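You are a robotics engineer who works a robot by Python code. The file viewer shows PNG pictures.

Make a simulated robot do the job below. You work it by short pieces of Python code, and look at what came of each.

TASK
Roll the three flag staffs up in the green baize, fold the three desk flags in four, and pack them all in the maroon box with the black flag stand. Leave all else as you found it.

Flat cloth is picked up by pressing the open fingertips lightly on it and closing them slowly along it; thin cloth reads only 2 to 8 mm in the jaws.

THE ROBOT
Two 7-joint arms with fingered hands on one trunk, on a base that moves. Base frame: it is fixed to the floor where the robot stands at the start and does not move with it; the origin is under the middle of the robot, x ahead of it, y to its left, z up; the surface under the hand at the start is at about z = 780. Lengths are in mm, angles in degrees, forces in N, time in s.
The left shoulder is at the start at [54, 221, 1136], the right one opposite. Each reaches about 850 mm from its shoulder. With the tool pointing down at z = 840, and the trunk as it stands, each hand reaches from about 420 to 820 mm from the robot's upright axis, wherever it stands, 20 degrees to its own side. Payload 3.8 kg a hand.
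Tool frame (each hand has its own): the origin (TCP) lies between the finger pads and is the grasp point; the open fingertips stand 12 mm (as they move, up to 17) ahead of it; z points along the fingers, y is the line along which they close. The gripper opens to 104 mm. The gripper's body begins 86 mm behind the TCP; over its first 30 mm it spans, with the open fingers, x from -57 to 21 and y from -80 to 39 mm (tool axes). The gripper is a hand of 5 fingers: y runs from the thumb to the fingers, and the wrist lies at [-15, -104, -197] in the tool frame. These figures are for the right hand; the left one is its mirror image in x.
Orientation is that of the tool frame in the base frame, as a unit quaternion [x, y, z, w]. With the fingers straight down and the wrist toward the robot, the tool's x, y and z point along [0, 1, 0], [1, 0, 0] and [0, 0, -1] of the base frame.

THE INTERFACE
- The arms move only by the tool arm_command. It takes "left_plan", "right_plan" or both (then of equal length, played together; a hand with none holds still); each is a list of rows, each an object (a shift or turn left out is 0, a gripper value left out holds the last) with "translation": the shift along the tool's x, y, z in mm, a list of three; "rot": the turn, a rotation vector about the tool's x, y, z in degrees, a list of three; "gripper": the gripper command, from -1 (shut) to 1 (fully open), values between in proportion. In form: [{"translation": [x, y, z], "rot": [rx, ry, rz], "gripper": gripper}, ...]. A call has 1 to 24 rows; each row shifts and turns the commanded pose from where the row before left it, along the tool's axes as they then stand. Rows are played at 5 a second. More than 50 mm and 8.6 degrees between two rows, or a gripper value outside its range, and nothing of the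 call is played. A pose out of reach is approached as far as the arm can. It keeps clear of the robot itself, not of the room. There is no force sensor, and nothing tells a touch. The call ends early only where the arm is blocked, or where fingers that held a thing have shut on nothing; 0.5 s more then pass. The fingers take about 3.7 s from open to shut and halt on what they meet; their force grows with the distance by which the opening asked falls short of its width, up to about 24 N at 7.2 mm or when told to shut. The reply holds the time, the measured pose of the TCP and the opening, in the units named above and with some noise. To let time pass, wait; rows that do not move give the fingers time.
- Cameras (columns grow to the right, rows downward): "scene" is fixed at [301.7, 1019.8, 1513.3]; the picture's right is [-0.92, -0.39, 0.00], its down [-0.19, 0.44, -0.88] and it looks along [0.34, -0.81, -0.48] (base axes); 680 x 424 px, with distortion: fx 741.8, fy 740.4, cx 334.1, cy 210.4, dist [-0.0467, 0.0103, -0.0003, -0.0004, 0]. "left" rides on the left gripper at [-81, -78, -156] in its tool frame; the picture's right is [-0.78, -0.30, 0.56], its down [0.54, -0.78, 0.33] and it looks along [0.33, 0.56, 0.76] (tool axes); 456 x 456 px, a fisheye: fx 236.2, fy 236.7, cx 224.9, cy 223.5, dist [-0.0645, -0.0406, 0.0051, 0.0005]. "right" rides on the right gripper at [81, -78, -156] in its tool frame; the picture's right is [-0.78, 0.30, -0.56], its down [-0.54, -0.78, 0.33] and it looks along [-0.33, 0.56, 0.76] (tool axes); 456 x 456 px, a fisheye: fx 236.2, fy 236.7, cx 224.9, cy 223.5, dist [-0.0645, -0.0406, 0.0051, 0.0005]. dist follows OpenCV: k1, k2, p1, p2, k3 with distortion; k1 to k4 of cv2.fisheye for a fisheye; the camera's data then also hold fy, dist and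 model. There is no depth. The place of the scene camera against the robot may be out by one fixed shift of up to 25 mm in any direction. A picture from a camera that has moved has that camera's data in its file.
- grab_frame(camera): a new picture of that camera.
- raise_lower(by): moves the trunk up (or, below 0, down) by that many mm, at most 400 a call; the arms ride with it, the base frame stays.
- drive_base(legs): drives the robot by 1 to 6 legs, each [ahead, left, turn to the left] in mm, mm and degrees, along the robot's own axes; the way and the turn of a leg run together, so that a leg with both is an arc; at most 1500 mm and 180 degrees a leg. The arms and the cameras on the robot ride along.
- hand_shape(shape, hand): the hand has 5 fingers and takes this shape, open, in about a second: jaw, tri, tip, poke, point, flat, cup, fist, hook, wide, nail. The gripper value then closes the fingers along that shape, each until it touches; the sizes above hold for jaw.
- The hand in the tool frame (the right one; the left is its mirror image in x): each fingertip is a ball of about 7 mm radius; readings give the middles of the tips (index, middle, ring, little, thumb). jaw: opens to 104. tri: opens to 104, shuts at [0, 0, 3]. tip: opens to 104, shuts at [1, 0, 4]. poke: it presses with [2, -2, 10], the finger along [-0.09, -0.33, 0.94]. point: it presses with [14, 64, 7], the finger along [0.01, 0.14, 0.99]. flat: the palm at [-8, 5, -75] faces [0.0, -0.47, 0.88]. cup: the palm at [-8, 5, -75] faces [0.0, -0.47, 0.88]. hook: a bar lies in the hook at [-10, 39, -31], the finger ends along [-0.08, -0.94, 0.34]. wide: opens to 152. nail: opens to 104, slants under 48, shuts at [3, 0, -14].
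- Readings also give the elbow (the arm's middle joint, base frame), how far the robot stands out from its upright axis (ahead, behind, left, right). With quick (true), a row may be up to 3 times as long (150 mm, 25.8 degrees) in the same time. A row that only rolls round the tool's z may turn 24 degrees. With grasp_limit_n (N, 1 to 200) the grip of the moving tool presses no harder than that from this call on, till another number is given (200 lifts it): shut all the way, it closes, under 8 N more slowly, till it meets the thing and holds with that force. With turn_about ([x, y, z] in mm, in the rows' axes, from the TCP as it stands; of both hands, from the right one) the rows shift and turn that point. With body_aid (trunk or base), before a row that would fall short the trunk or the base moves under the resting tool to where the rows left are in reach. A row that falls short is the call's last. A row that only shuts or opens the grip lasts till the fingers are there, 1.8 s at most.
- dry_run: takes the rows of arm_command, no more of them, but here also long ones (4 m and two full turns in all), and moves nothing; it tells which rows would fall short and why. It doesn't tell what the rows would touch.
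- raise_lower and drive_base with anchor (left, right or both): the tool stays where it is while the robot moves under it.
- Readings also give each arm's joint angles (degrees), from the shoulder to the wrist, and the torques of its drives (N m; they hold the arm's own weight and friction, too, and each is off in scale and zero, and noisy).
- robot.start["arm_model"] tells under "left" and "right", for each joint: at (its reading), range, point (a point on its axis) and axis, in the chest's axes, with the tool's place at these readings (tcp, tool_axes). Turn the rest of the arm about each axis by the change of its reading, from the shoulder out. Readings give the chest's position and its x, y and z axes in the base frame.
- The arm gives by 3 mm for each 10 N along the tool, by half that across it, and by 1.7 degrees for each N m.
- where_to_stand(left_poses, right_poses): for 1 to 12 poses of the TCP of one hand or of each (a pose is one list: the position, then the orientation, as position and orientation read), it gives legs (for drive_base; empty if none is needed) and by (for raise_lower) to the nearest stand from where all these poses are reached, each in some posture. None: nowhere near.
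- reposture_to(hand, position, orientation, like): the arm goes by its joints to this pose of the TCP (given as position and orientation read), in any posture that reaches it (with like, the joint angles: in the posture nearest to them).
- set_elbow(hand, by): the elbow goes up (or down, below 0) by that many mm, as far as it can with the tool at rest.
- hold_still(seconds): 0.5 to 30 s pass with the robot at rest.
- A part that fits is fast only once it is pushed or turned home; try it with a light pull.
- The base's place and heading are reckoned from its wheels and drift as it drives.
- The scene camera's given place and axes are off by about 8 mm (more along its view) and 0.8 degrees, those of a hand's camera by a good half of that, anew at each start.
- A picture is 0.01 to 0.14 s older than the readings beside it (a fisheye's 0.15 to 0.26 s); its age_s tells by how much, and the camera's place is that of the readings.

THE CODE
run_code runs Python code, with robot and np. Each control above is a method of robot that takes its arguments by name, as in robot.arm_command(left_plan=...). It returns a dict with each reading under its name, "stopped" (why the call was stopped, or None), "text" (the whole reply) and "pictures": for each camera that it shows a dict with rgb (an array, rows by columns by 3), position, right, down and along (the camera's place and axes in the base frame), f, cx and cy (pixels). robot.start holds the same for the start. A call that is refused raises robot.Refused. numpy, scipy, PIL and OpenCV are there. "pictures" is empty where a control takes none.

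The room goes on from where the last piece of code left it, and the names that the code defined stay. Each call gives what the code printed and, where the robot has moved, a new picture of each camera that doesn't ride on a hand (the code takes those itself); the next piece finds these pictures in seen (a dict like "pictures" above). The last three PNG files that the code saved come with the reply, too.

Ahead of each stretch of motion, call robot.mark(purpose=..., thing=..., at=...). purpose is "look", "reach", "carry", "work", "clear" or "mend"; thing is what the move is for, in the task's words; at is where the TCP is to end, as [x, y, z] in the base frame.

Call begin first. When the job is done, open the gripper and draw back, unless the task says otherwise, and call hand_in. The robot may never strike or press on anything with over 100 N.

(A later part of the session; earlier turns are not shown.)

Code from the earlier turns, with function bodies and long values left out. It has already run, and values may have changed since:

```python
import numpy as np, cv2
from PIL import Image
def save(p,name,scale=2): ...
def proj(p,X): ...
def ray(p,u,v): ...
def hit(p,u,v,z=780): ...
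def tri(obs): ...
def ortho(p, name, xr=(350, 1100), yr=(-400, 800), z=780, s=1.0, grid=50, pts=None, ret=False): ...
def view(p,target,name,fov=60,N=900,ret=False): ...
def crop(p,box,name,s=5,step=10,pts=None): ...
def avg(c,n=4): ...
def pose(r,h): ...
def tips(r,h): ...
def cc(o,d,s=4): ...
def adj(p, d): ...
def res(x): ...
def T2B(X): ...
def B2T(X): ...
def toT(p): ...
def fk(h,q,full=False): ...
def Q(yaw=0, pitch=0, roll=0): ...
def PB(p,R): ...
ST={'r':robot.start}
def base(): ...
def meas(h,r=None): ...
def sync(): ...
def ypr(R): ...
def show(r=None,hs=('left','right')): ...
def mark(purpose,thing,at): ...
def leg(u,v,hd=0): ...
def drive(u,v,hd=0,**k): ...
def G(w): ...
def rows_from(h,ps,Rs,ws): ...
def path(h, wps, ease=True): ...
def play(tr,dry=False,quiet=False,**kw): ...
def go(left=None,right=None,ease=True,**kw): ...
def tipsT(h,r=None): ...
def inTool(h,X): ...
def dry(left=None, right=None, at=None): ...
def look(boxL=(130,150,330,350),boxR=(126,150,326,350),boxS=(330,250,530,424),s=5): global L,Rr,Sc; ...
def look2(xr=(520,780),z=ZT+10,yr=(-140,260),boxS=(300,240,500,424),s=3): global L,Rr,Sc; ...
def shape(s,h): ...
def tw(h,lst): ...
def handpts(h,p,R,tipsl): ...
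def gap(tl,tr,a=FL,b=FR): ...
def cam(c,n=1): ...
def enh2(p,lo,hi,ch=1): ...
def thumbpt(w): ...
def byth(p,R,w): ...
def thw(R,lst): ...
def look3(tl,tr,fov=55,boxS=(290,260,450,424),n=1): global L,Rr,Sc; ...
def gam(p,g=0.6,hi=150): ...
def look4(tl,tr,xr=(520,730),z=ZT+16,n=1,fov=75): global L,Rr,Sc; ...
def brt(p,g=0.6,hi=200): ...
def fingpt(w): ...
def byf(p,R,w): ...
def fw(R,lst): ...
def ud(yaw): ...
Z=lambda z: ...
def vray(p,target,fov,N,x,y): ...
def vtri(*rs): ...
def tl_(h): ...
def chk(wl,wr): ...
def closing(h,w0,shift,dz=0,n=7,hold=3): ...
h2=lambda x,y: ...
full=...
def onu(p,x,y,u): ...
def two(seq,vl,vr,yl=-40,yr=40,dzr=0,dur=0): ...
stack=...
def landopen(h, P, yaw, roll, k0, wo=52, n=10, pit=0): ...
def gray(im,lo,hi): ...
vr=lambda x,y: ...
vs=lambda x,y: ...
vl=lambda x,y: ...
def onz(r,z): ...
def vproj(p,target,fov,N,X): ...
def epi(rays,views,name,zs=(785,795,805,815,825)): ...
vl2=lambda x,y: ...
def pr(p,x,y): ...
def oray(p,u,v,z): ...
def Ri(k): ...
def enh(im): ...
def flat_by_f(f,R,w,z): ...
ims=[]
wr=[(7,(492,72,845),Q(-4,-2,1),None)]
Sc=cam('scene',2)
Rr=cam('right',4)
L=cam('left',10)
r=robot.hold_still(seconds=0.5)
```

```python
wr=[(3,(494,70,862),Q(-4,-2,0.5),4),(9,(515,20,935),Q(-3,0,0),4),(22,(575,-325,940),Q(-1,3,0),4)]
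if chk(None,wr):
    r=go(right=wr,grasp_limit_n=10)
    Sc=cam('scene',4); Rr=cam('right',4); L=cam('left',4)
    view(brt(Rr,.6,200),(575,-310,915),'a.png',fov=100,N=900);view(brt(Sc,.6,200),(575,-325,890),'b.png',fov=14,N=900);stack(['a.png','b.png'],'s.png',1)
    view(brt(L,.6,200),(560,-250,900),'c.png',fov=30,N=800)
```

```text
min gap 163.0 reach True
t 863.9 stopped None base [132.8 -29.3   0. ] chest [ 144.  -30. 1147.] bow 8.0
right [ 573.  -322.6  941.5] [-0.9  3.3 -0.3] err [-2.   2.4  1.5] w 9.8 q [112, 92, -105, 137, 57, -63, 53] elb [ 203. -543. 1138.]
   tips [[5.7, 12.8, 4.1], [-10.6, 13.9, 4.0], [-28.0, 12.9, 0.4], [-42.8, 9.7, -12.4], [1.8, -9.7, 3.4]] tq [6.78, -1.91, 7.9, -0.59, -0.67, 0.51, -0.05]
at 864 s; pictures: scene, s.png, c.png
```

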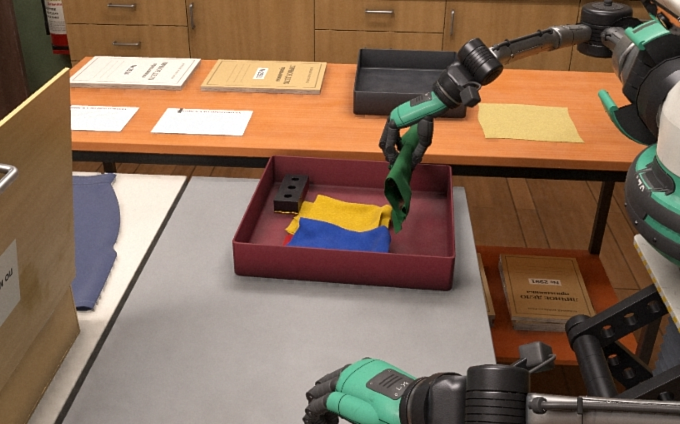

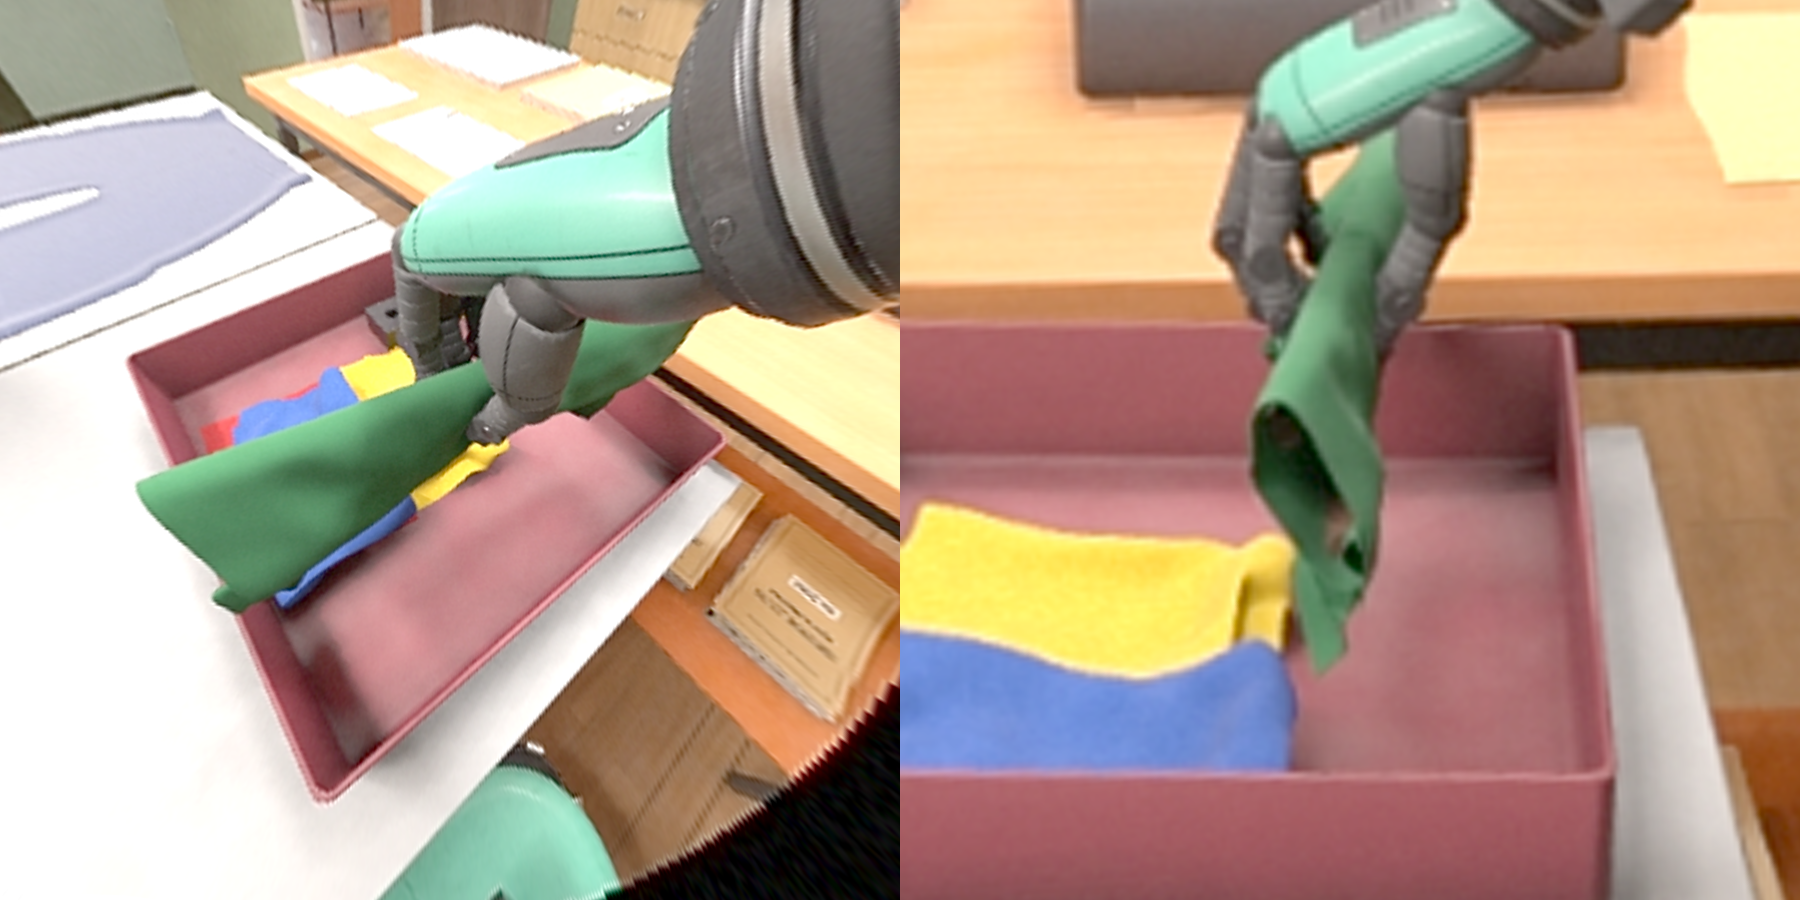

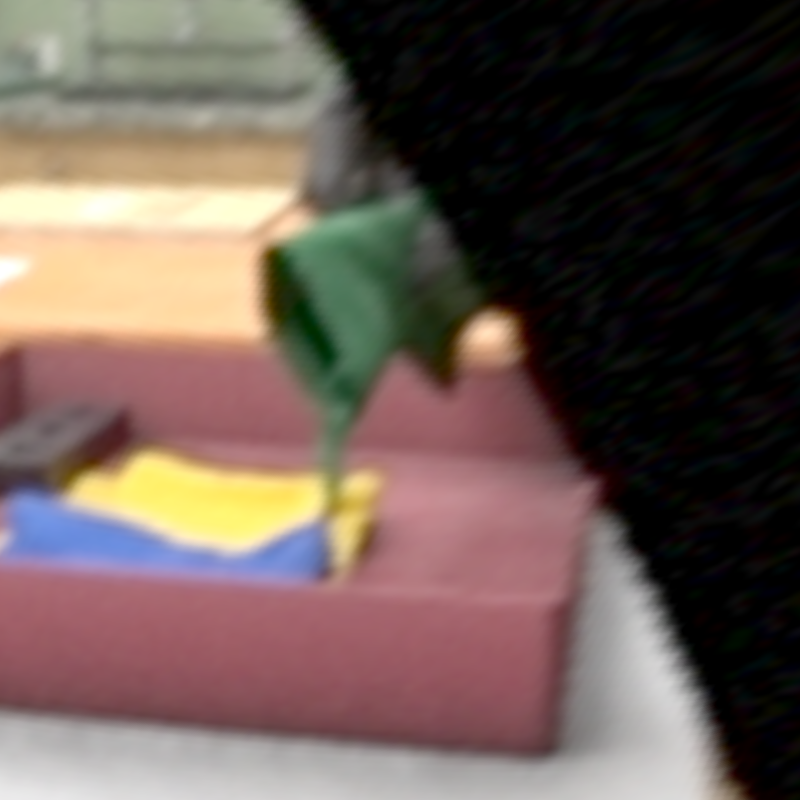

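```python
Sc=cam('scene',8)
view(brt(Sc,.45,200),(585,-190,915),'b.png',fov=6,N=900)
view(brt(Rr,.6,200),(575,-200,915),'a.png',fov=60,N=900);stack(['a.png','b.png'],'s.png',1)
ortho(brt(Rr,.7,230),'a.png',(450,700),(-540,-130),852,2.2,20);ortho(brt(Rr,.7,230),'b.png',(450,700),(-540,-130),785,2.2,20);stack(['a.png','b.png'],'s2.png',0)
view(brt(L,.6,200),(560,-250,900),'c.png',fov=30,N=800)
```

```text
at 864 s; pictures: s.png, s2.png, c.png
```

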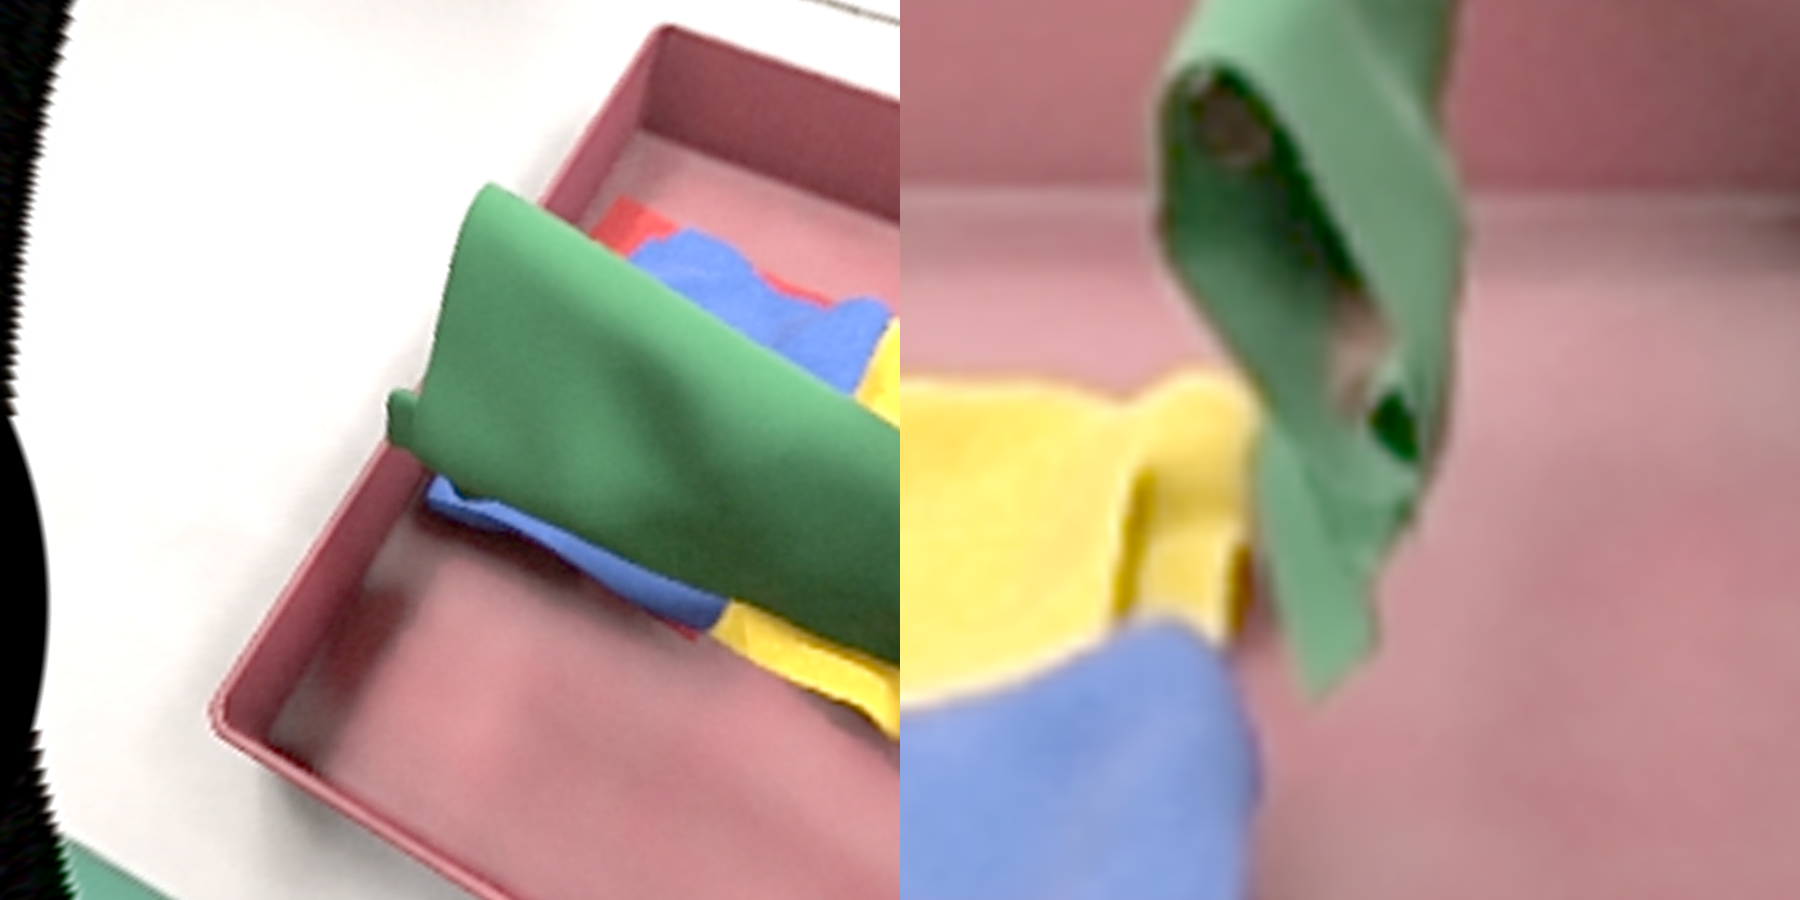

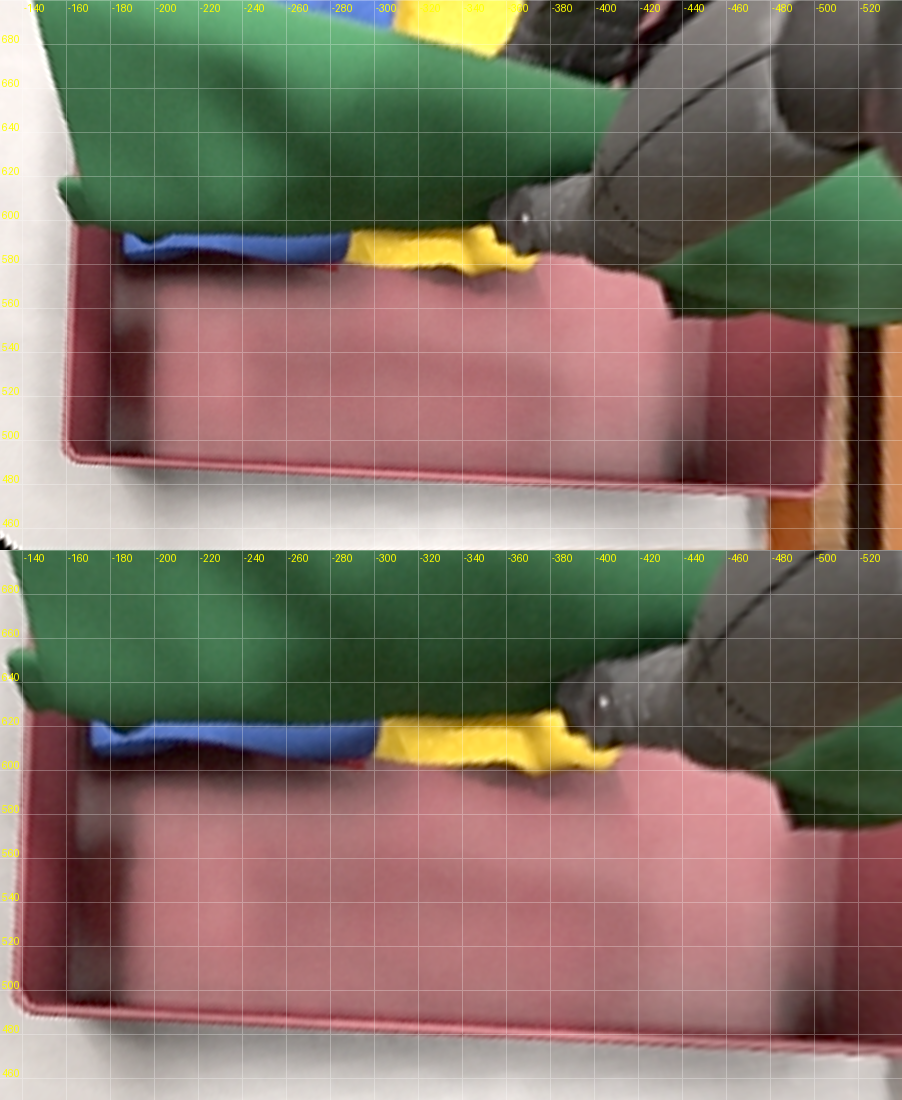

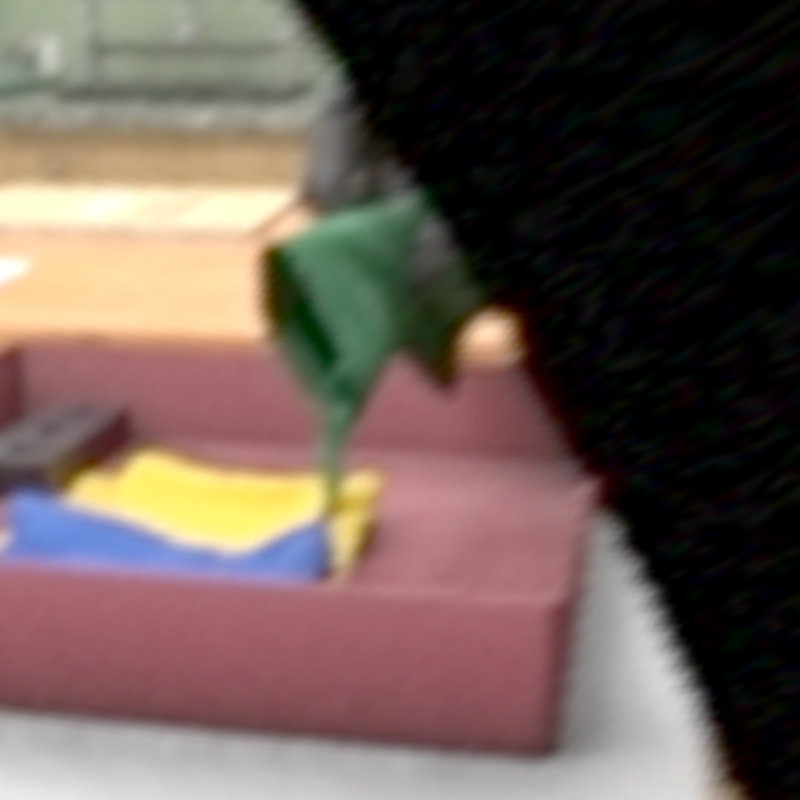

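```python
rR=lambda x,y: vray(Rr,(575,-200,915),60,900,x,y)
rS=lambda x,y: vray(Sc,(585,-190,915),6,900,x-900,y)
rL=lambda x,y: vray(L,(560,-250,900),30,800,x,y)
print('top',vtri(rR(490,184),rS(1190,62),rL(270,246)), vtri(rR(490,184),rS(1190,62)))
print('curl',vtri(rR(392,392),rS(1392,385)))
print('low',vtri(rR(390,443),rS(1415,465)))
print('tail',vtri(rS(1320,700),rL(332,512)))
for z in (860,880): print(z,onz(rS(1320,700),z))
rR2=lambda x,y: vray(Rr,(575,-310,915),100,900,x,y)
print('right tail',vtri(rR2(588,419),rL(448,388)))
print('right end?',[onz(rR2(697,322),z) for z in (900,920,940)])
view(brt(Rr,.6,200),(560,-450,915),'a.png',fov=45,N=800);view(brt(Sc,.45,200),(565,-400,935),'b.png',fov=7,N=800);stack(['a.png','b.png'],'s.png',1)
```

```text
top (array([ 605.4, -194.8,  975.3]), [np.float64(1.1), np.float64(1.9), np.float64(2.6)]) (array([ 607.1, -194.1,  975.3]), [np.float64(0.2), np.float64(0.2)])
curl (array([ 578.2, -183.3,  928.6]), [np.float64(1.1), np.float64(1.1)])
low (array([ 573.3, -185.2,  913.8]), [np.float64(2.6), np.float64(2.6)])
tail (array([ 586.8, -222.7,  855.7]), [np.float64(2.4), np.float64(2.4)])
860 [ 589. -212.  860.]
880 [ 590. -179.  880.]
right tail (array([ 555.9, -433.9,  855.4]), [np.float64(1.2), np.float64(1.2)])
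right end? [array([ 548., -532.,  900.]), array([ 542., -502.,  920.]), array([ 536., -472.,  940.])]
at 864 s; pictures: s.png
```

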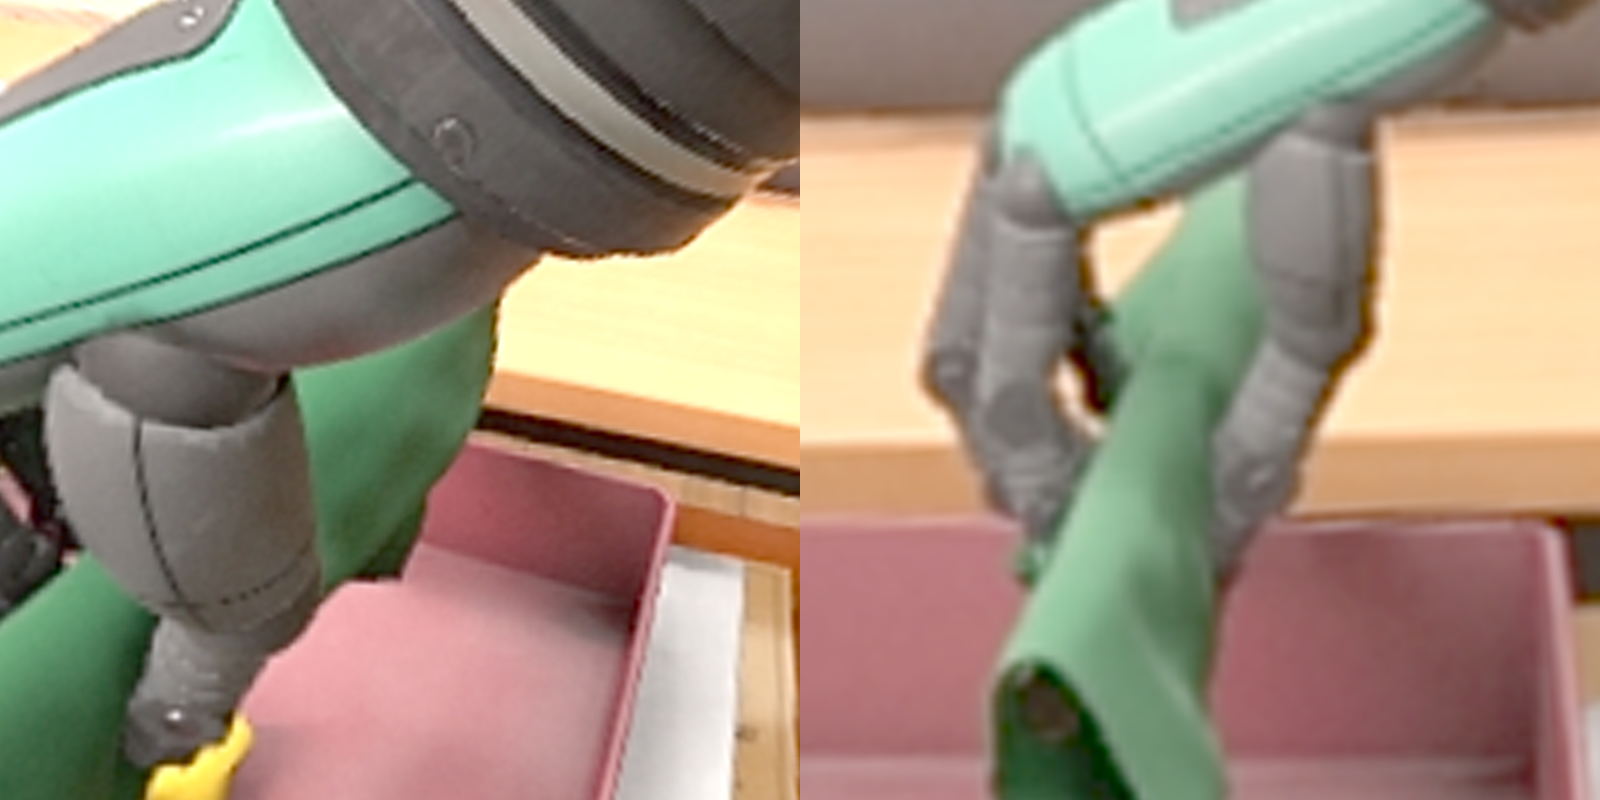

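```python
wr=[(5,(587,-324,895),Q(3,4,0),None),(7,(585,-324,877),Q(3,4,0),None),(9,(571,-324,864),Q(3,3,0),None),(12,(552,-324,846),Q(3,1,0),None)]
w2=wr+[(15,(540,-324,824),Q(3,-2,0),None),(19,(547,-324,802),Q(3,-8,0),None)]
if chk(None,w2):
    r=go(right=wr)
    Sc=cam('scene',4); Rr=cam('right',4); L=cam('left',4)
    view(brt(Rr,.6,200),(552,-290,820),'a.png',fov=100,N=900);view(brt(Sc,.6,200),(555,-325,840),'b.png',fov=11,N=900);stack(['a.png','b.png'],'s.png',1)
```

```text
min gap 543.0 reach True
t 866.9 stopped None base [132.8 -29.3   0. ] chest [ 144.  -30. 1145.] bow 8.1
right [ 549.7 -322.3  847.3] [ 2.9  1.3 -0.2] err [-2.3  1.7  1.3] w 9.8 q [103, 93, -115, 136, 43, -51, 57] elb [ 196. -544. 1127.]
   tips [[5.7, 12.8, 4.1], [-10.6, 13.9, 4.0], [-28.0, 12.9, 0.4], [-42.8, 9.7, -12.4], [1.8, -9.7, 3.4]] tq [6.04, -0.64, 7.63, 0.51, -0.44, 0.45, -0.13]
at 867 s; pictures: scene, s.png
```

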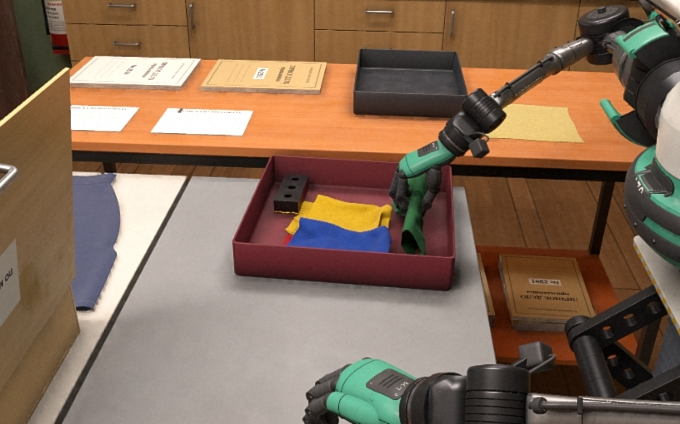

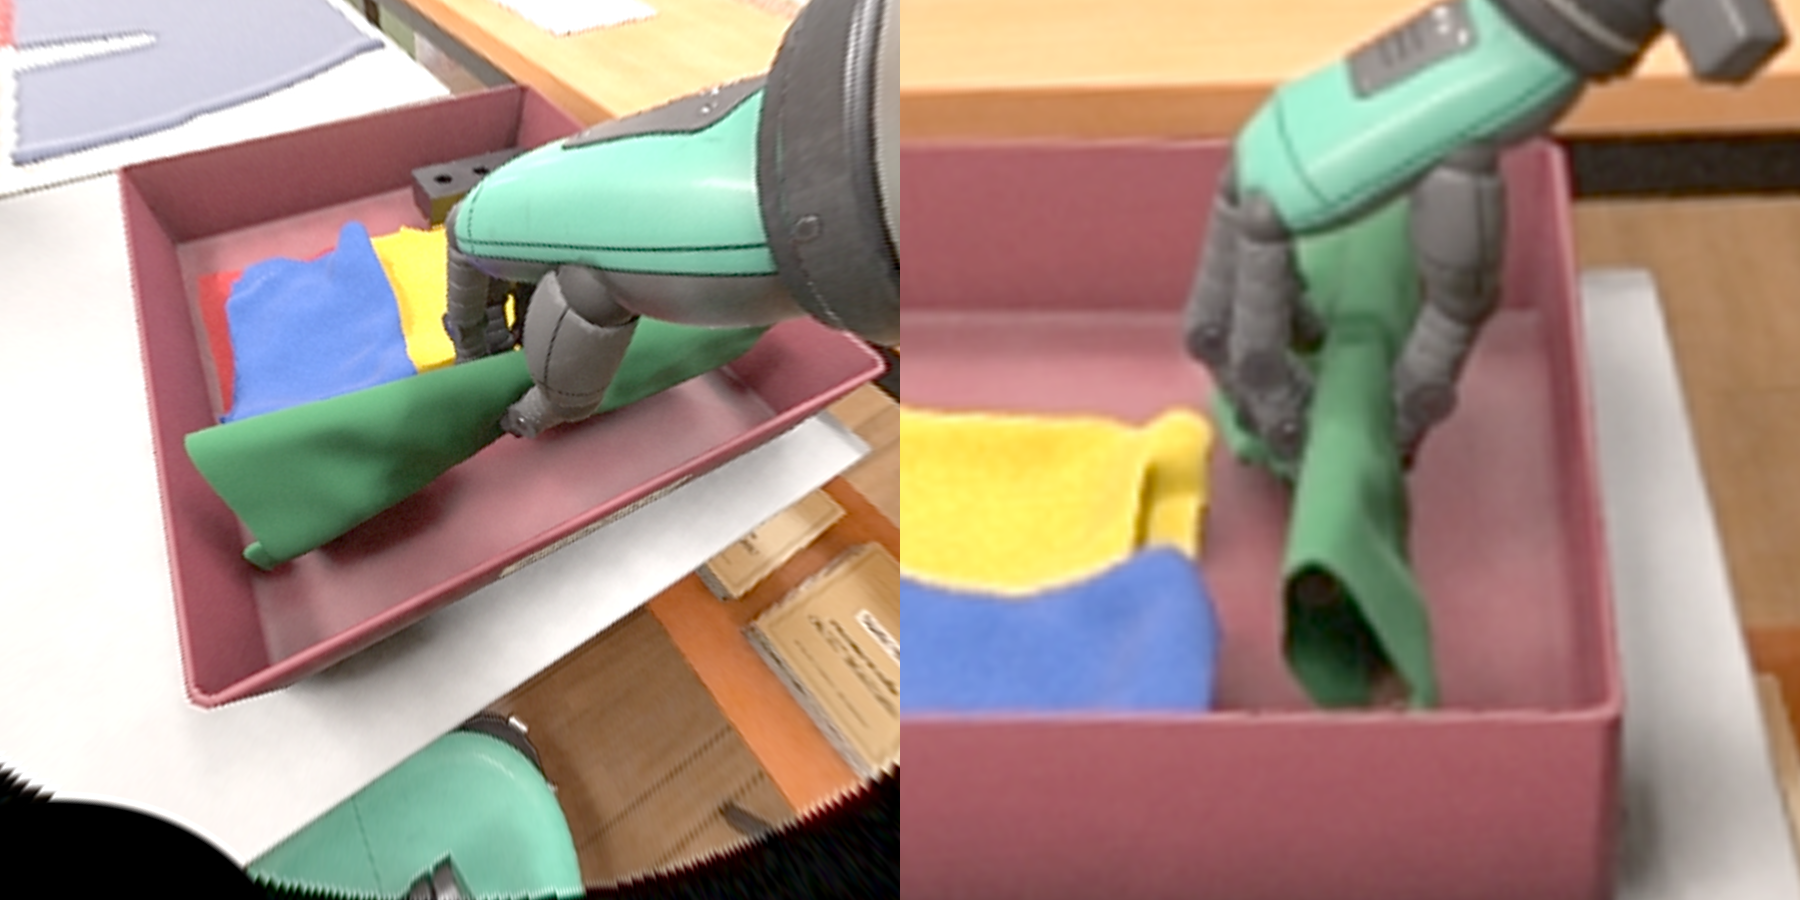

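```python
wr=[(3,(540,-324,826),Q(3,-2,0),None),(8,(552,-324,803),Q(3,-10,0),None)]
if chk(None,wr):
    r=go(right=wr)
    Sc=cam('scene',4); Rr=cam('right',4); L=cam('left',4)
    view(brt(Rr,.6,200),(552,-290,800),'a.png',fov=100,N=900);view(brt(Sc,.6,200),(555,-325,830),'b.png',fov=11,N=900);stack(['a.png','b.png'],'s.png',1)
```

```text
min gap 540.0 reach True
t 869.2 stopped None base [132.8 -29.3   0. ] chest [ 145.  -29. 1145.] bow 8.1
right [ 550.5 -321.5  806.6] [  3.2 -10.   -0.1] err [-1.5  2.5  3.6] w 9.4 q [101, 84, -115, 126, 54, -53, 52] elb [ 243. -538. 1129.]
   tips [[5.9, 12.3, 4.6], [-10.1, 13.2, 2.6], [-28.0, 12.9, 0.4], [-42.8, 9.7, -12.4], [0.3, -12.7, 2.8]] tq [5.9, 0.08, 5.56, -0.07, -0.18, 0.1, -0.13]
at 870 s; pictures: scene, s.png
```

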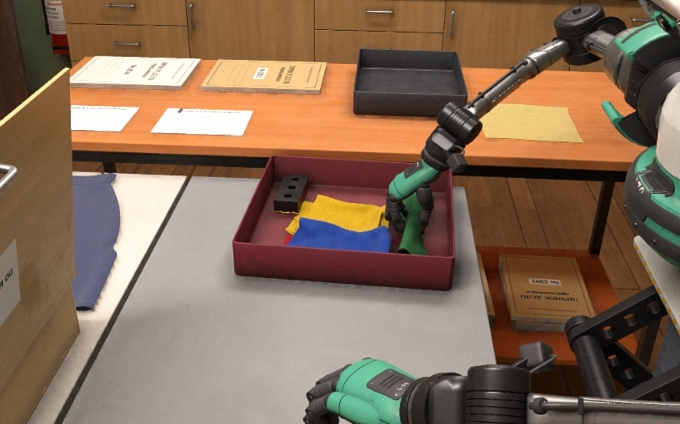

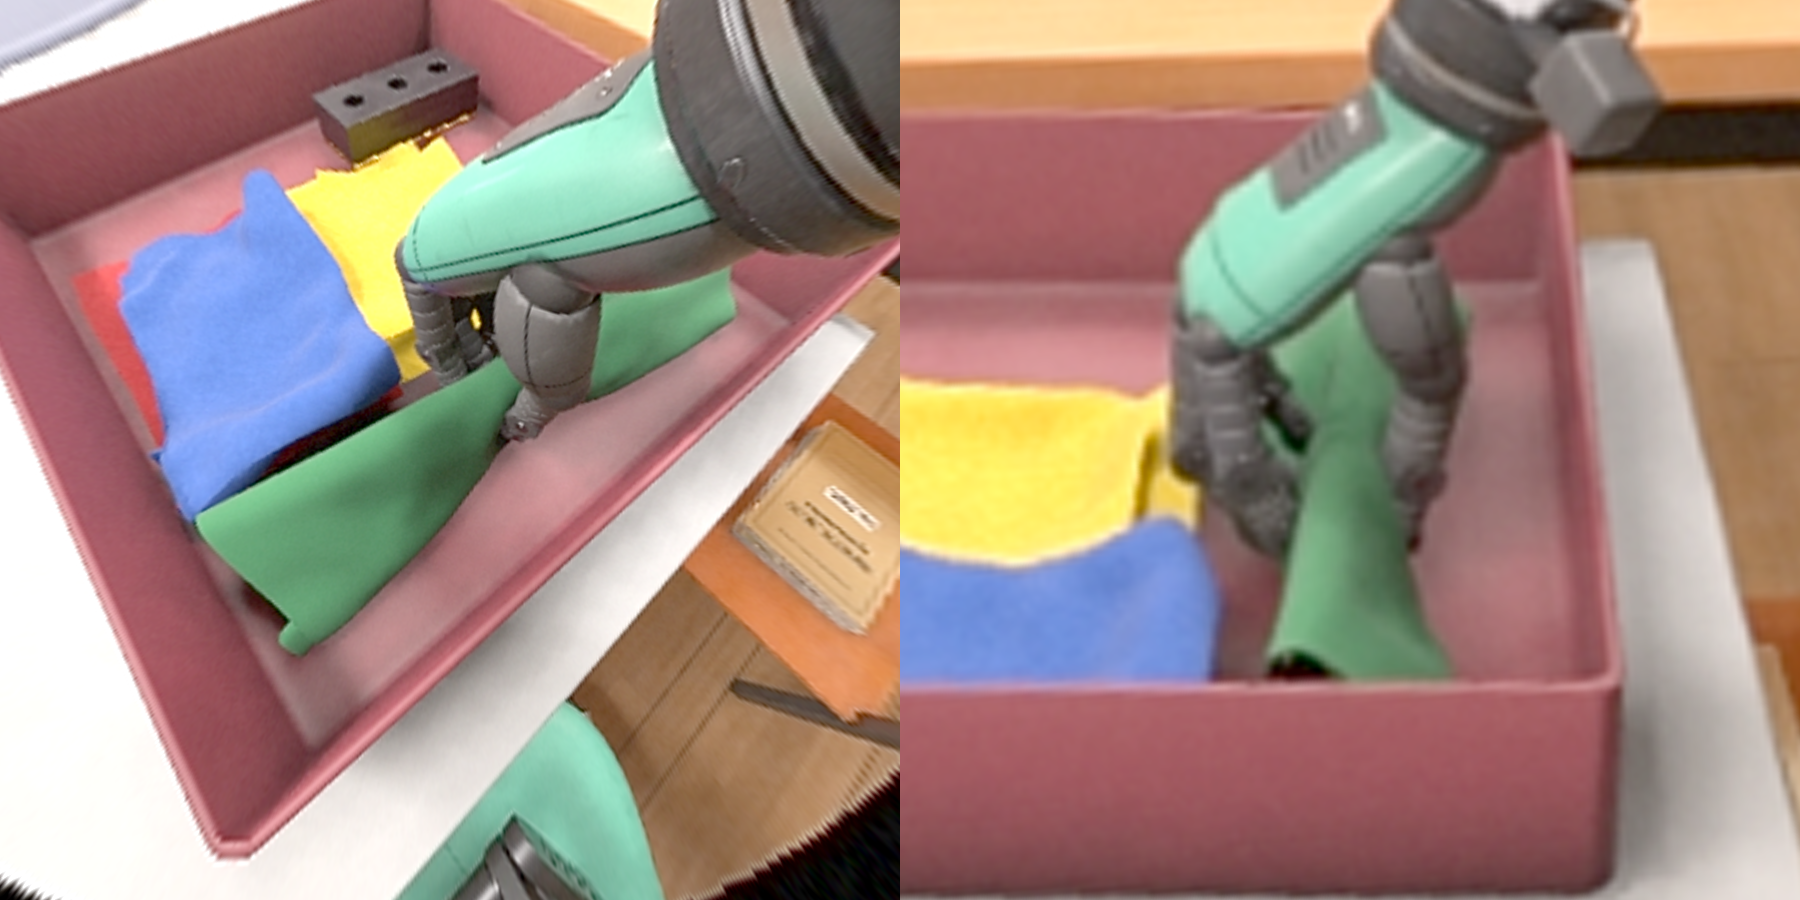

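```python
mark('clear','baize roll with the staffs',(600,-330,990))
wr=[(3,(552,-324,808),Q(3,-9,0),18),(10,(552,-324,812),Q(3,-6,0),60),(11,(552,-324,813),Q(3,-6,0),60)]
r=go(right=wr)
Sc=cam('scene',4); Rr=cam('right',4)
view(brt(Rr,.6,200),(552,-290,800),'a.png',fov=100,N=900);view(brt(Sc,.6,200),(555,-325,830),'b.png',fov=11,N=900);stack(['a.png','b.png'],'s.png',1)
```

```text
t 872.0 stopped None base [132.8 -29.3   0. ] chest [ 145.  -30. 1145.] bow 8.1
right [ 550.2 -321.5  814.6] [ 3.2 -6.  -0.1] err [-1.8  2.5  1.6] w 59.5 q [100, 87, -114, 130, 49, -52, 55] elb [ 229. -541. 1128.]
   tips [[5.9, 36.9, 4.7], [-10.8, 37.4, 3.3], [-27.3, 37.5, 0.0], [-42.7, 38.7, -11.8], [0.2, -37.6, 2.9]] tq [7.28, 0.66, 7.12, 0.84, -0.27, 0.33, -0.14]
at 873 s; pictures: scene, s.png
```

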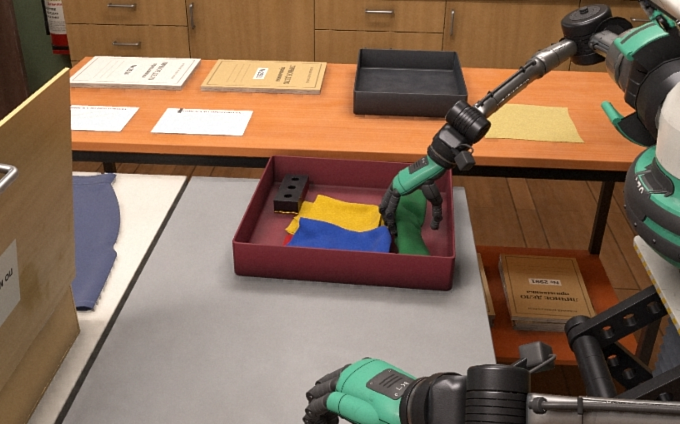

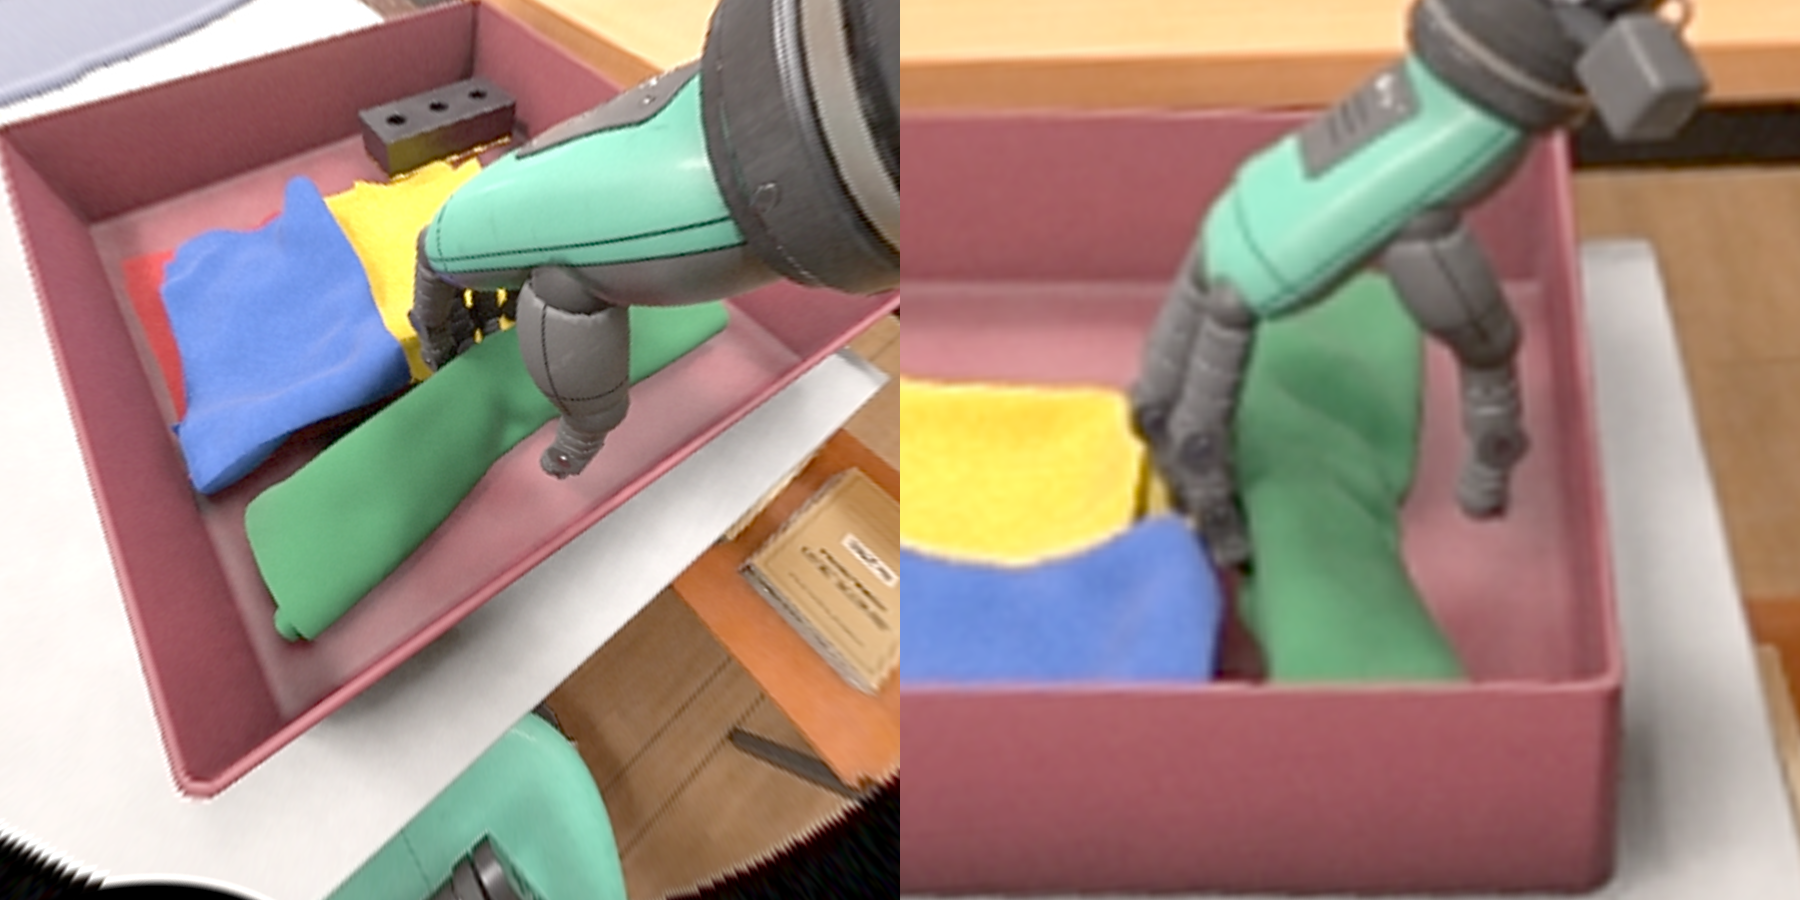

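```python
wr=[(2,(556,-324,825),Q(3,-6,0),64),(6,(562,-324,885),Q(3,-5,0),68),(14,(640,-335,1040),Q(0,-2,0),80)]
if chk(None,wr):
    mark('clear','baize roll with the staffs',(640,-335,1040))
    r=go(right=wr)
    Sc=cam('scene',6); Rr=cam('right',6); L=cam('left',4)
    view(brt(Rr,.7,220),(650,-335,800),'a.png',fov=80,N=900);view(brt(Sc,.6,200),(670,-335,830),'b.png',fov=17,N=900);stack(['a.png','b.png'],'s.png',1)
    ortho(brt(Rr,.7,230),'ro.png',(460,900),(-540,-130),800,2.2,50)
```

```text
min gap 544.0 reach True
t 876.7 stopped None base [132.8 -29.3   0. ] chest [ 143.  -30. 1148.] bow 7.9
right [ 637.4 -331.8 1041.3] [ 0. -2.  0.] err [-2.6  3.2  1.3] w 82.2 q [122, 77, -98, 115, 79, -74, 41] elb [ 273. -528. 1176.]
   tips [[6.5, 47.5, 3.6], [-11.2, 47.1, 4.3], [-28.4, 47.1, 0.7], [-42.2, 45.3, -12.5], [0.7, -48.5, 3.6]] tq [10.13, -3.26, 8.58, -1.7, -0.43, 0.51, -0.05]
at 877 s; pictures: scene, s.png, ro.png
```

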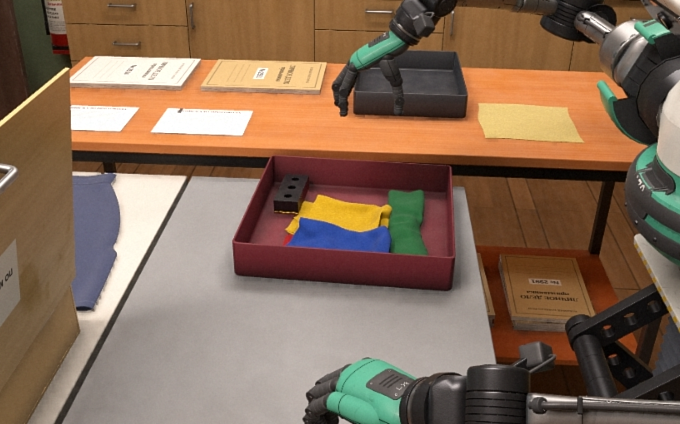

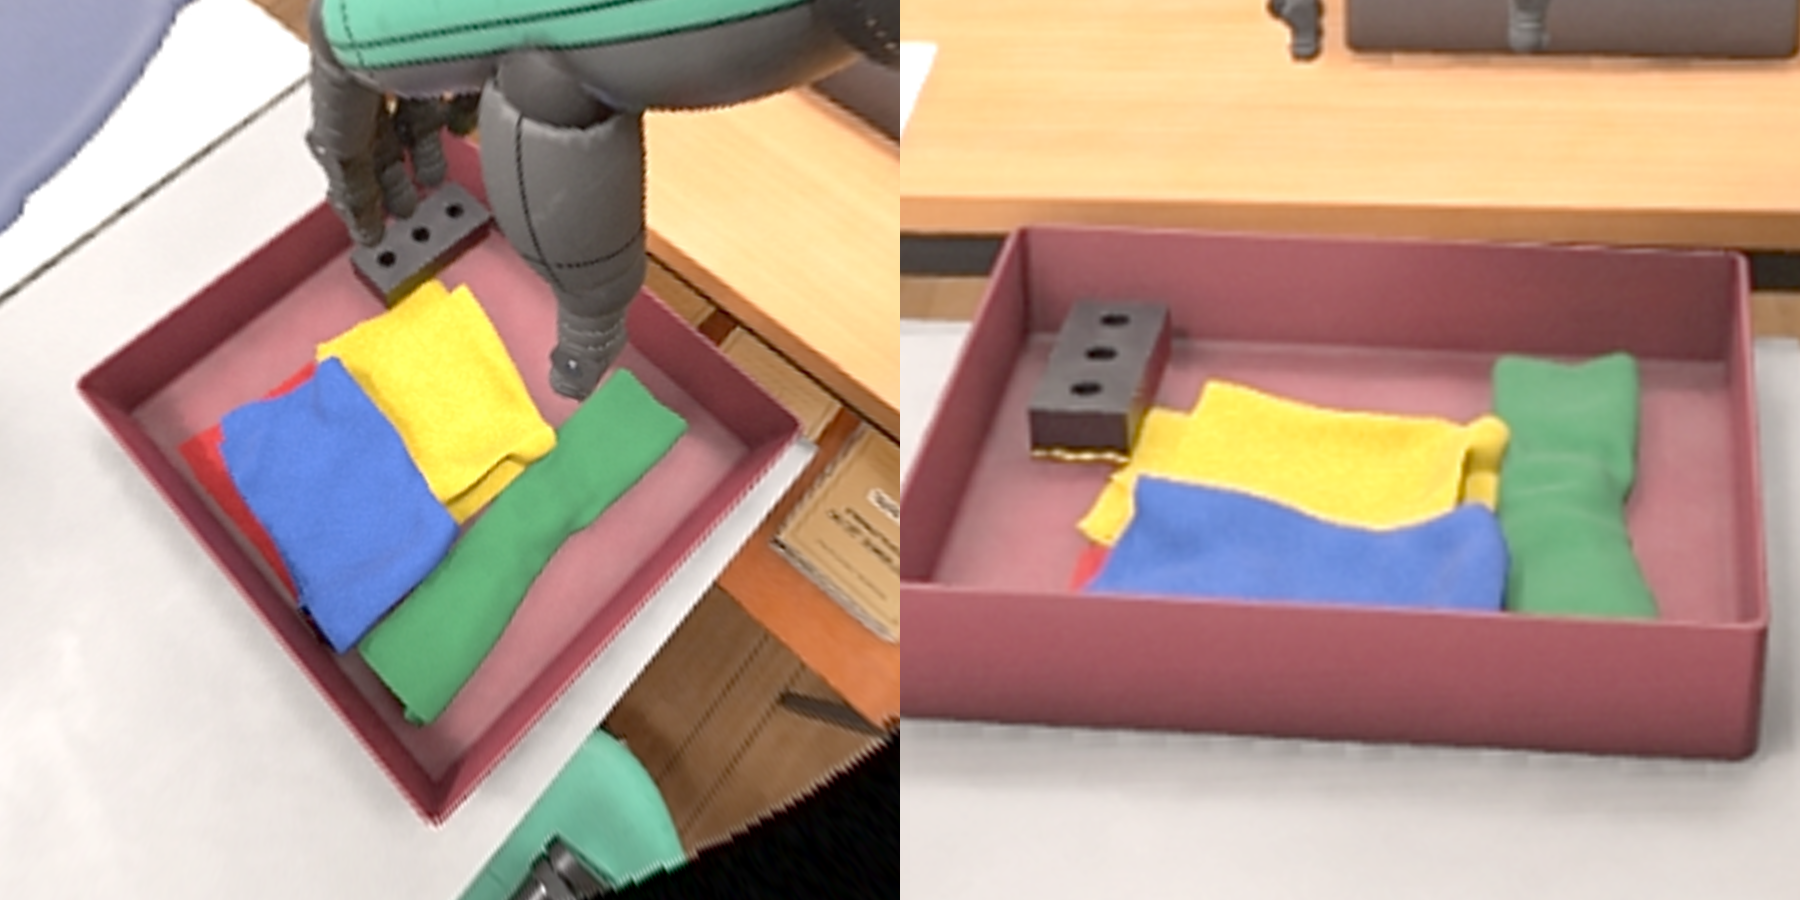

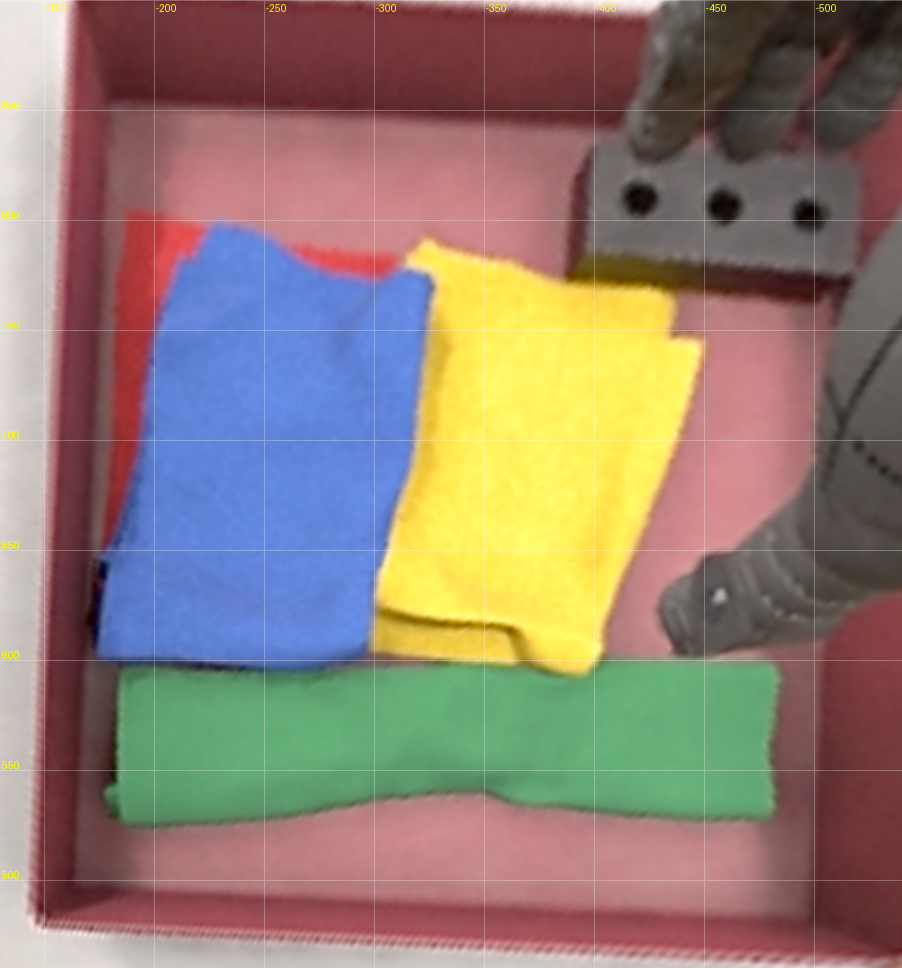

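```python
s0=robot.start['pictures']['scene']['rgb']
s1=Sc['rgb']
Image.fromarray(np.concatenate([cv2.resize(np.asarray(s0).astype(np.uint8),None,fx=1.45,fy=1.45,interpolation=cv2.INTER_CUBIC),cv2.resize(np.asarray(s1).astype(np.uint8),None,fx=1.45,fy=1.45,interpolation=cv2.INTER_CUBIC)],1)).save('cmp.png')
full(L,'a.png');full(Rr,'b.png');stack(['a.png','b.png'],'s.png',1)
view(brt(Rr,.5,200),(560,-330,800),'c.png',fov=55,N=1100)
```

```text
at 877 s; pictures: cmp.png, s.png, c.png
```

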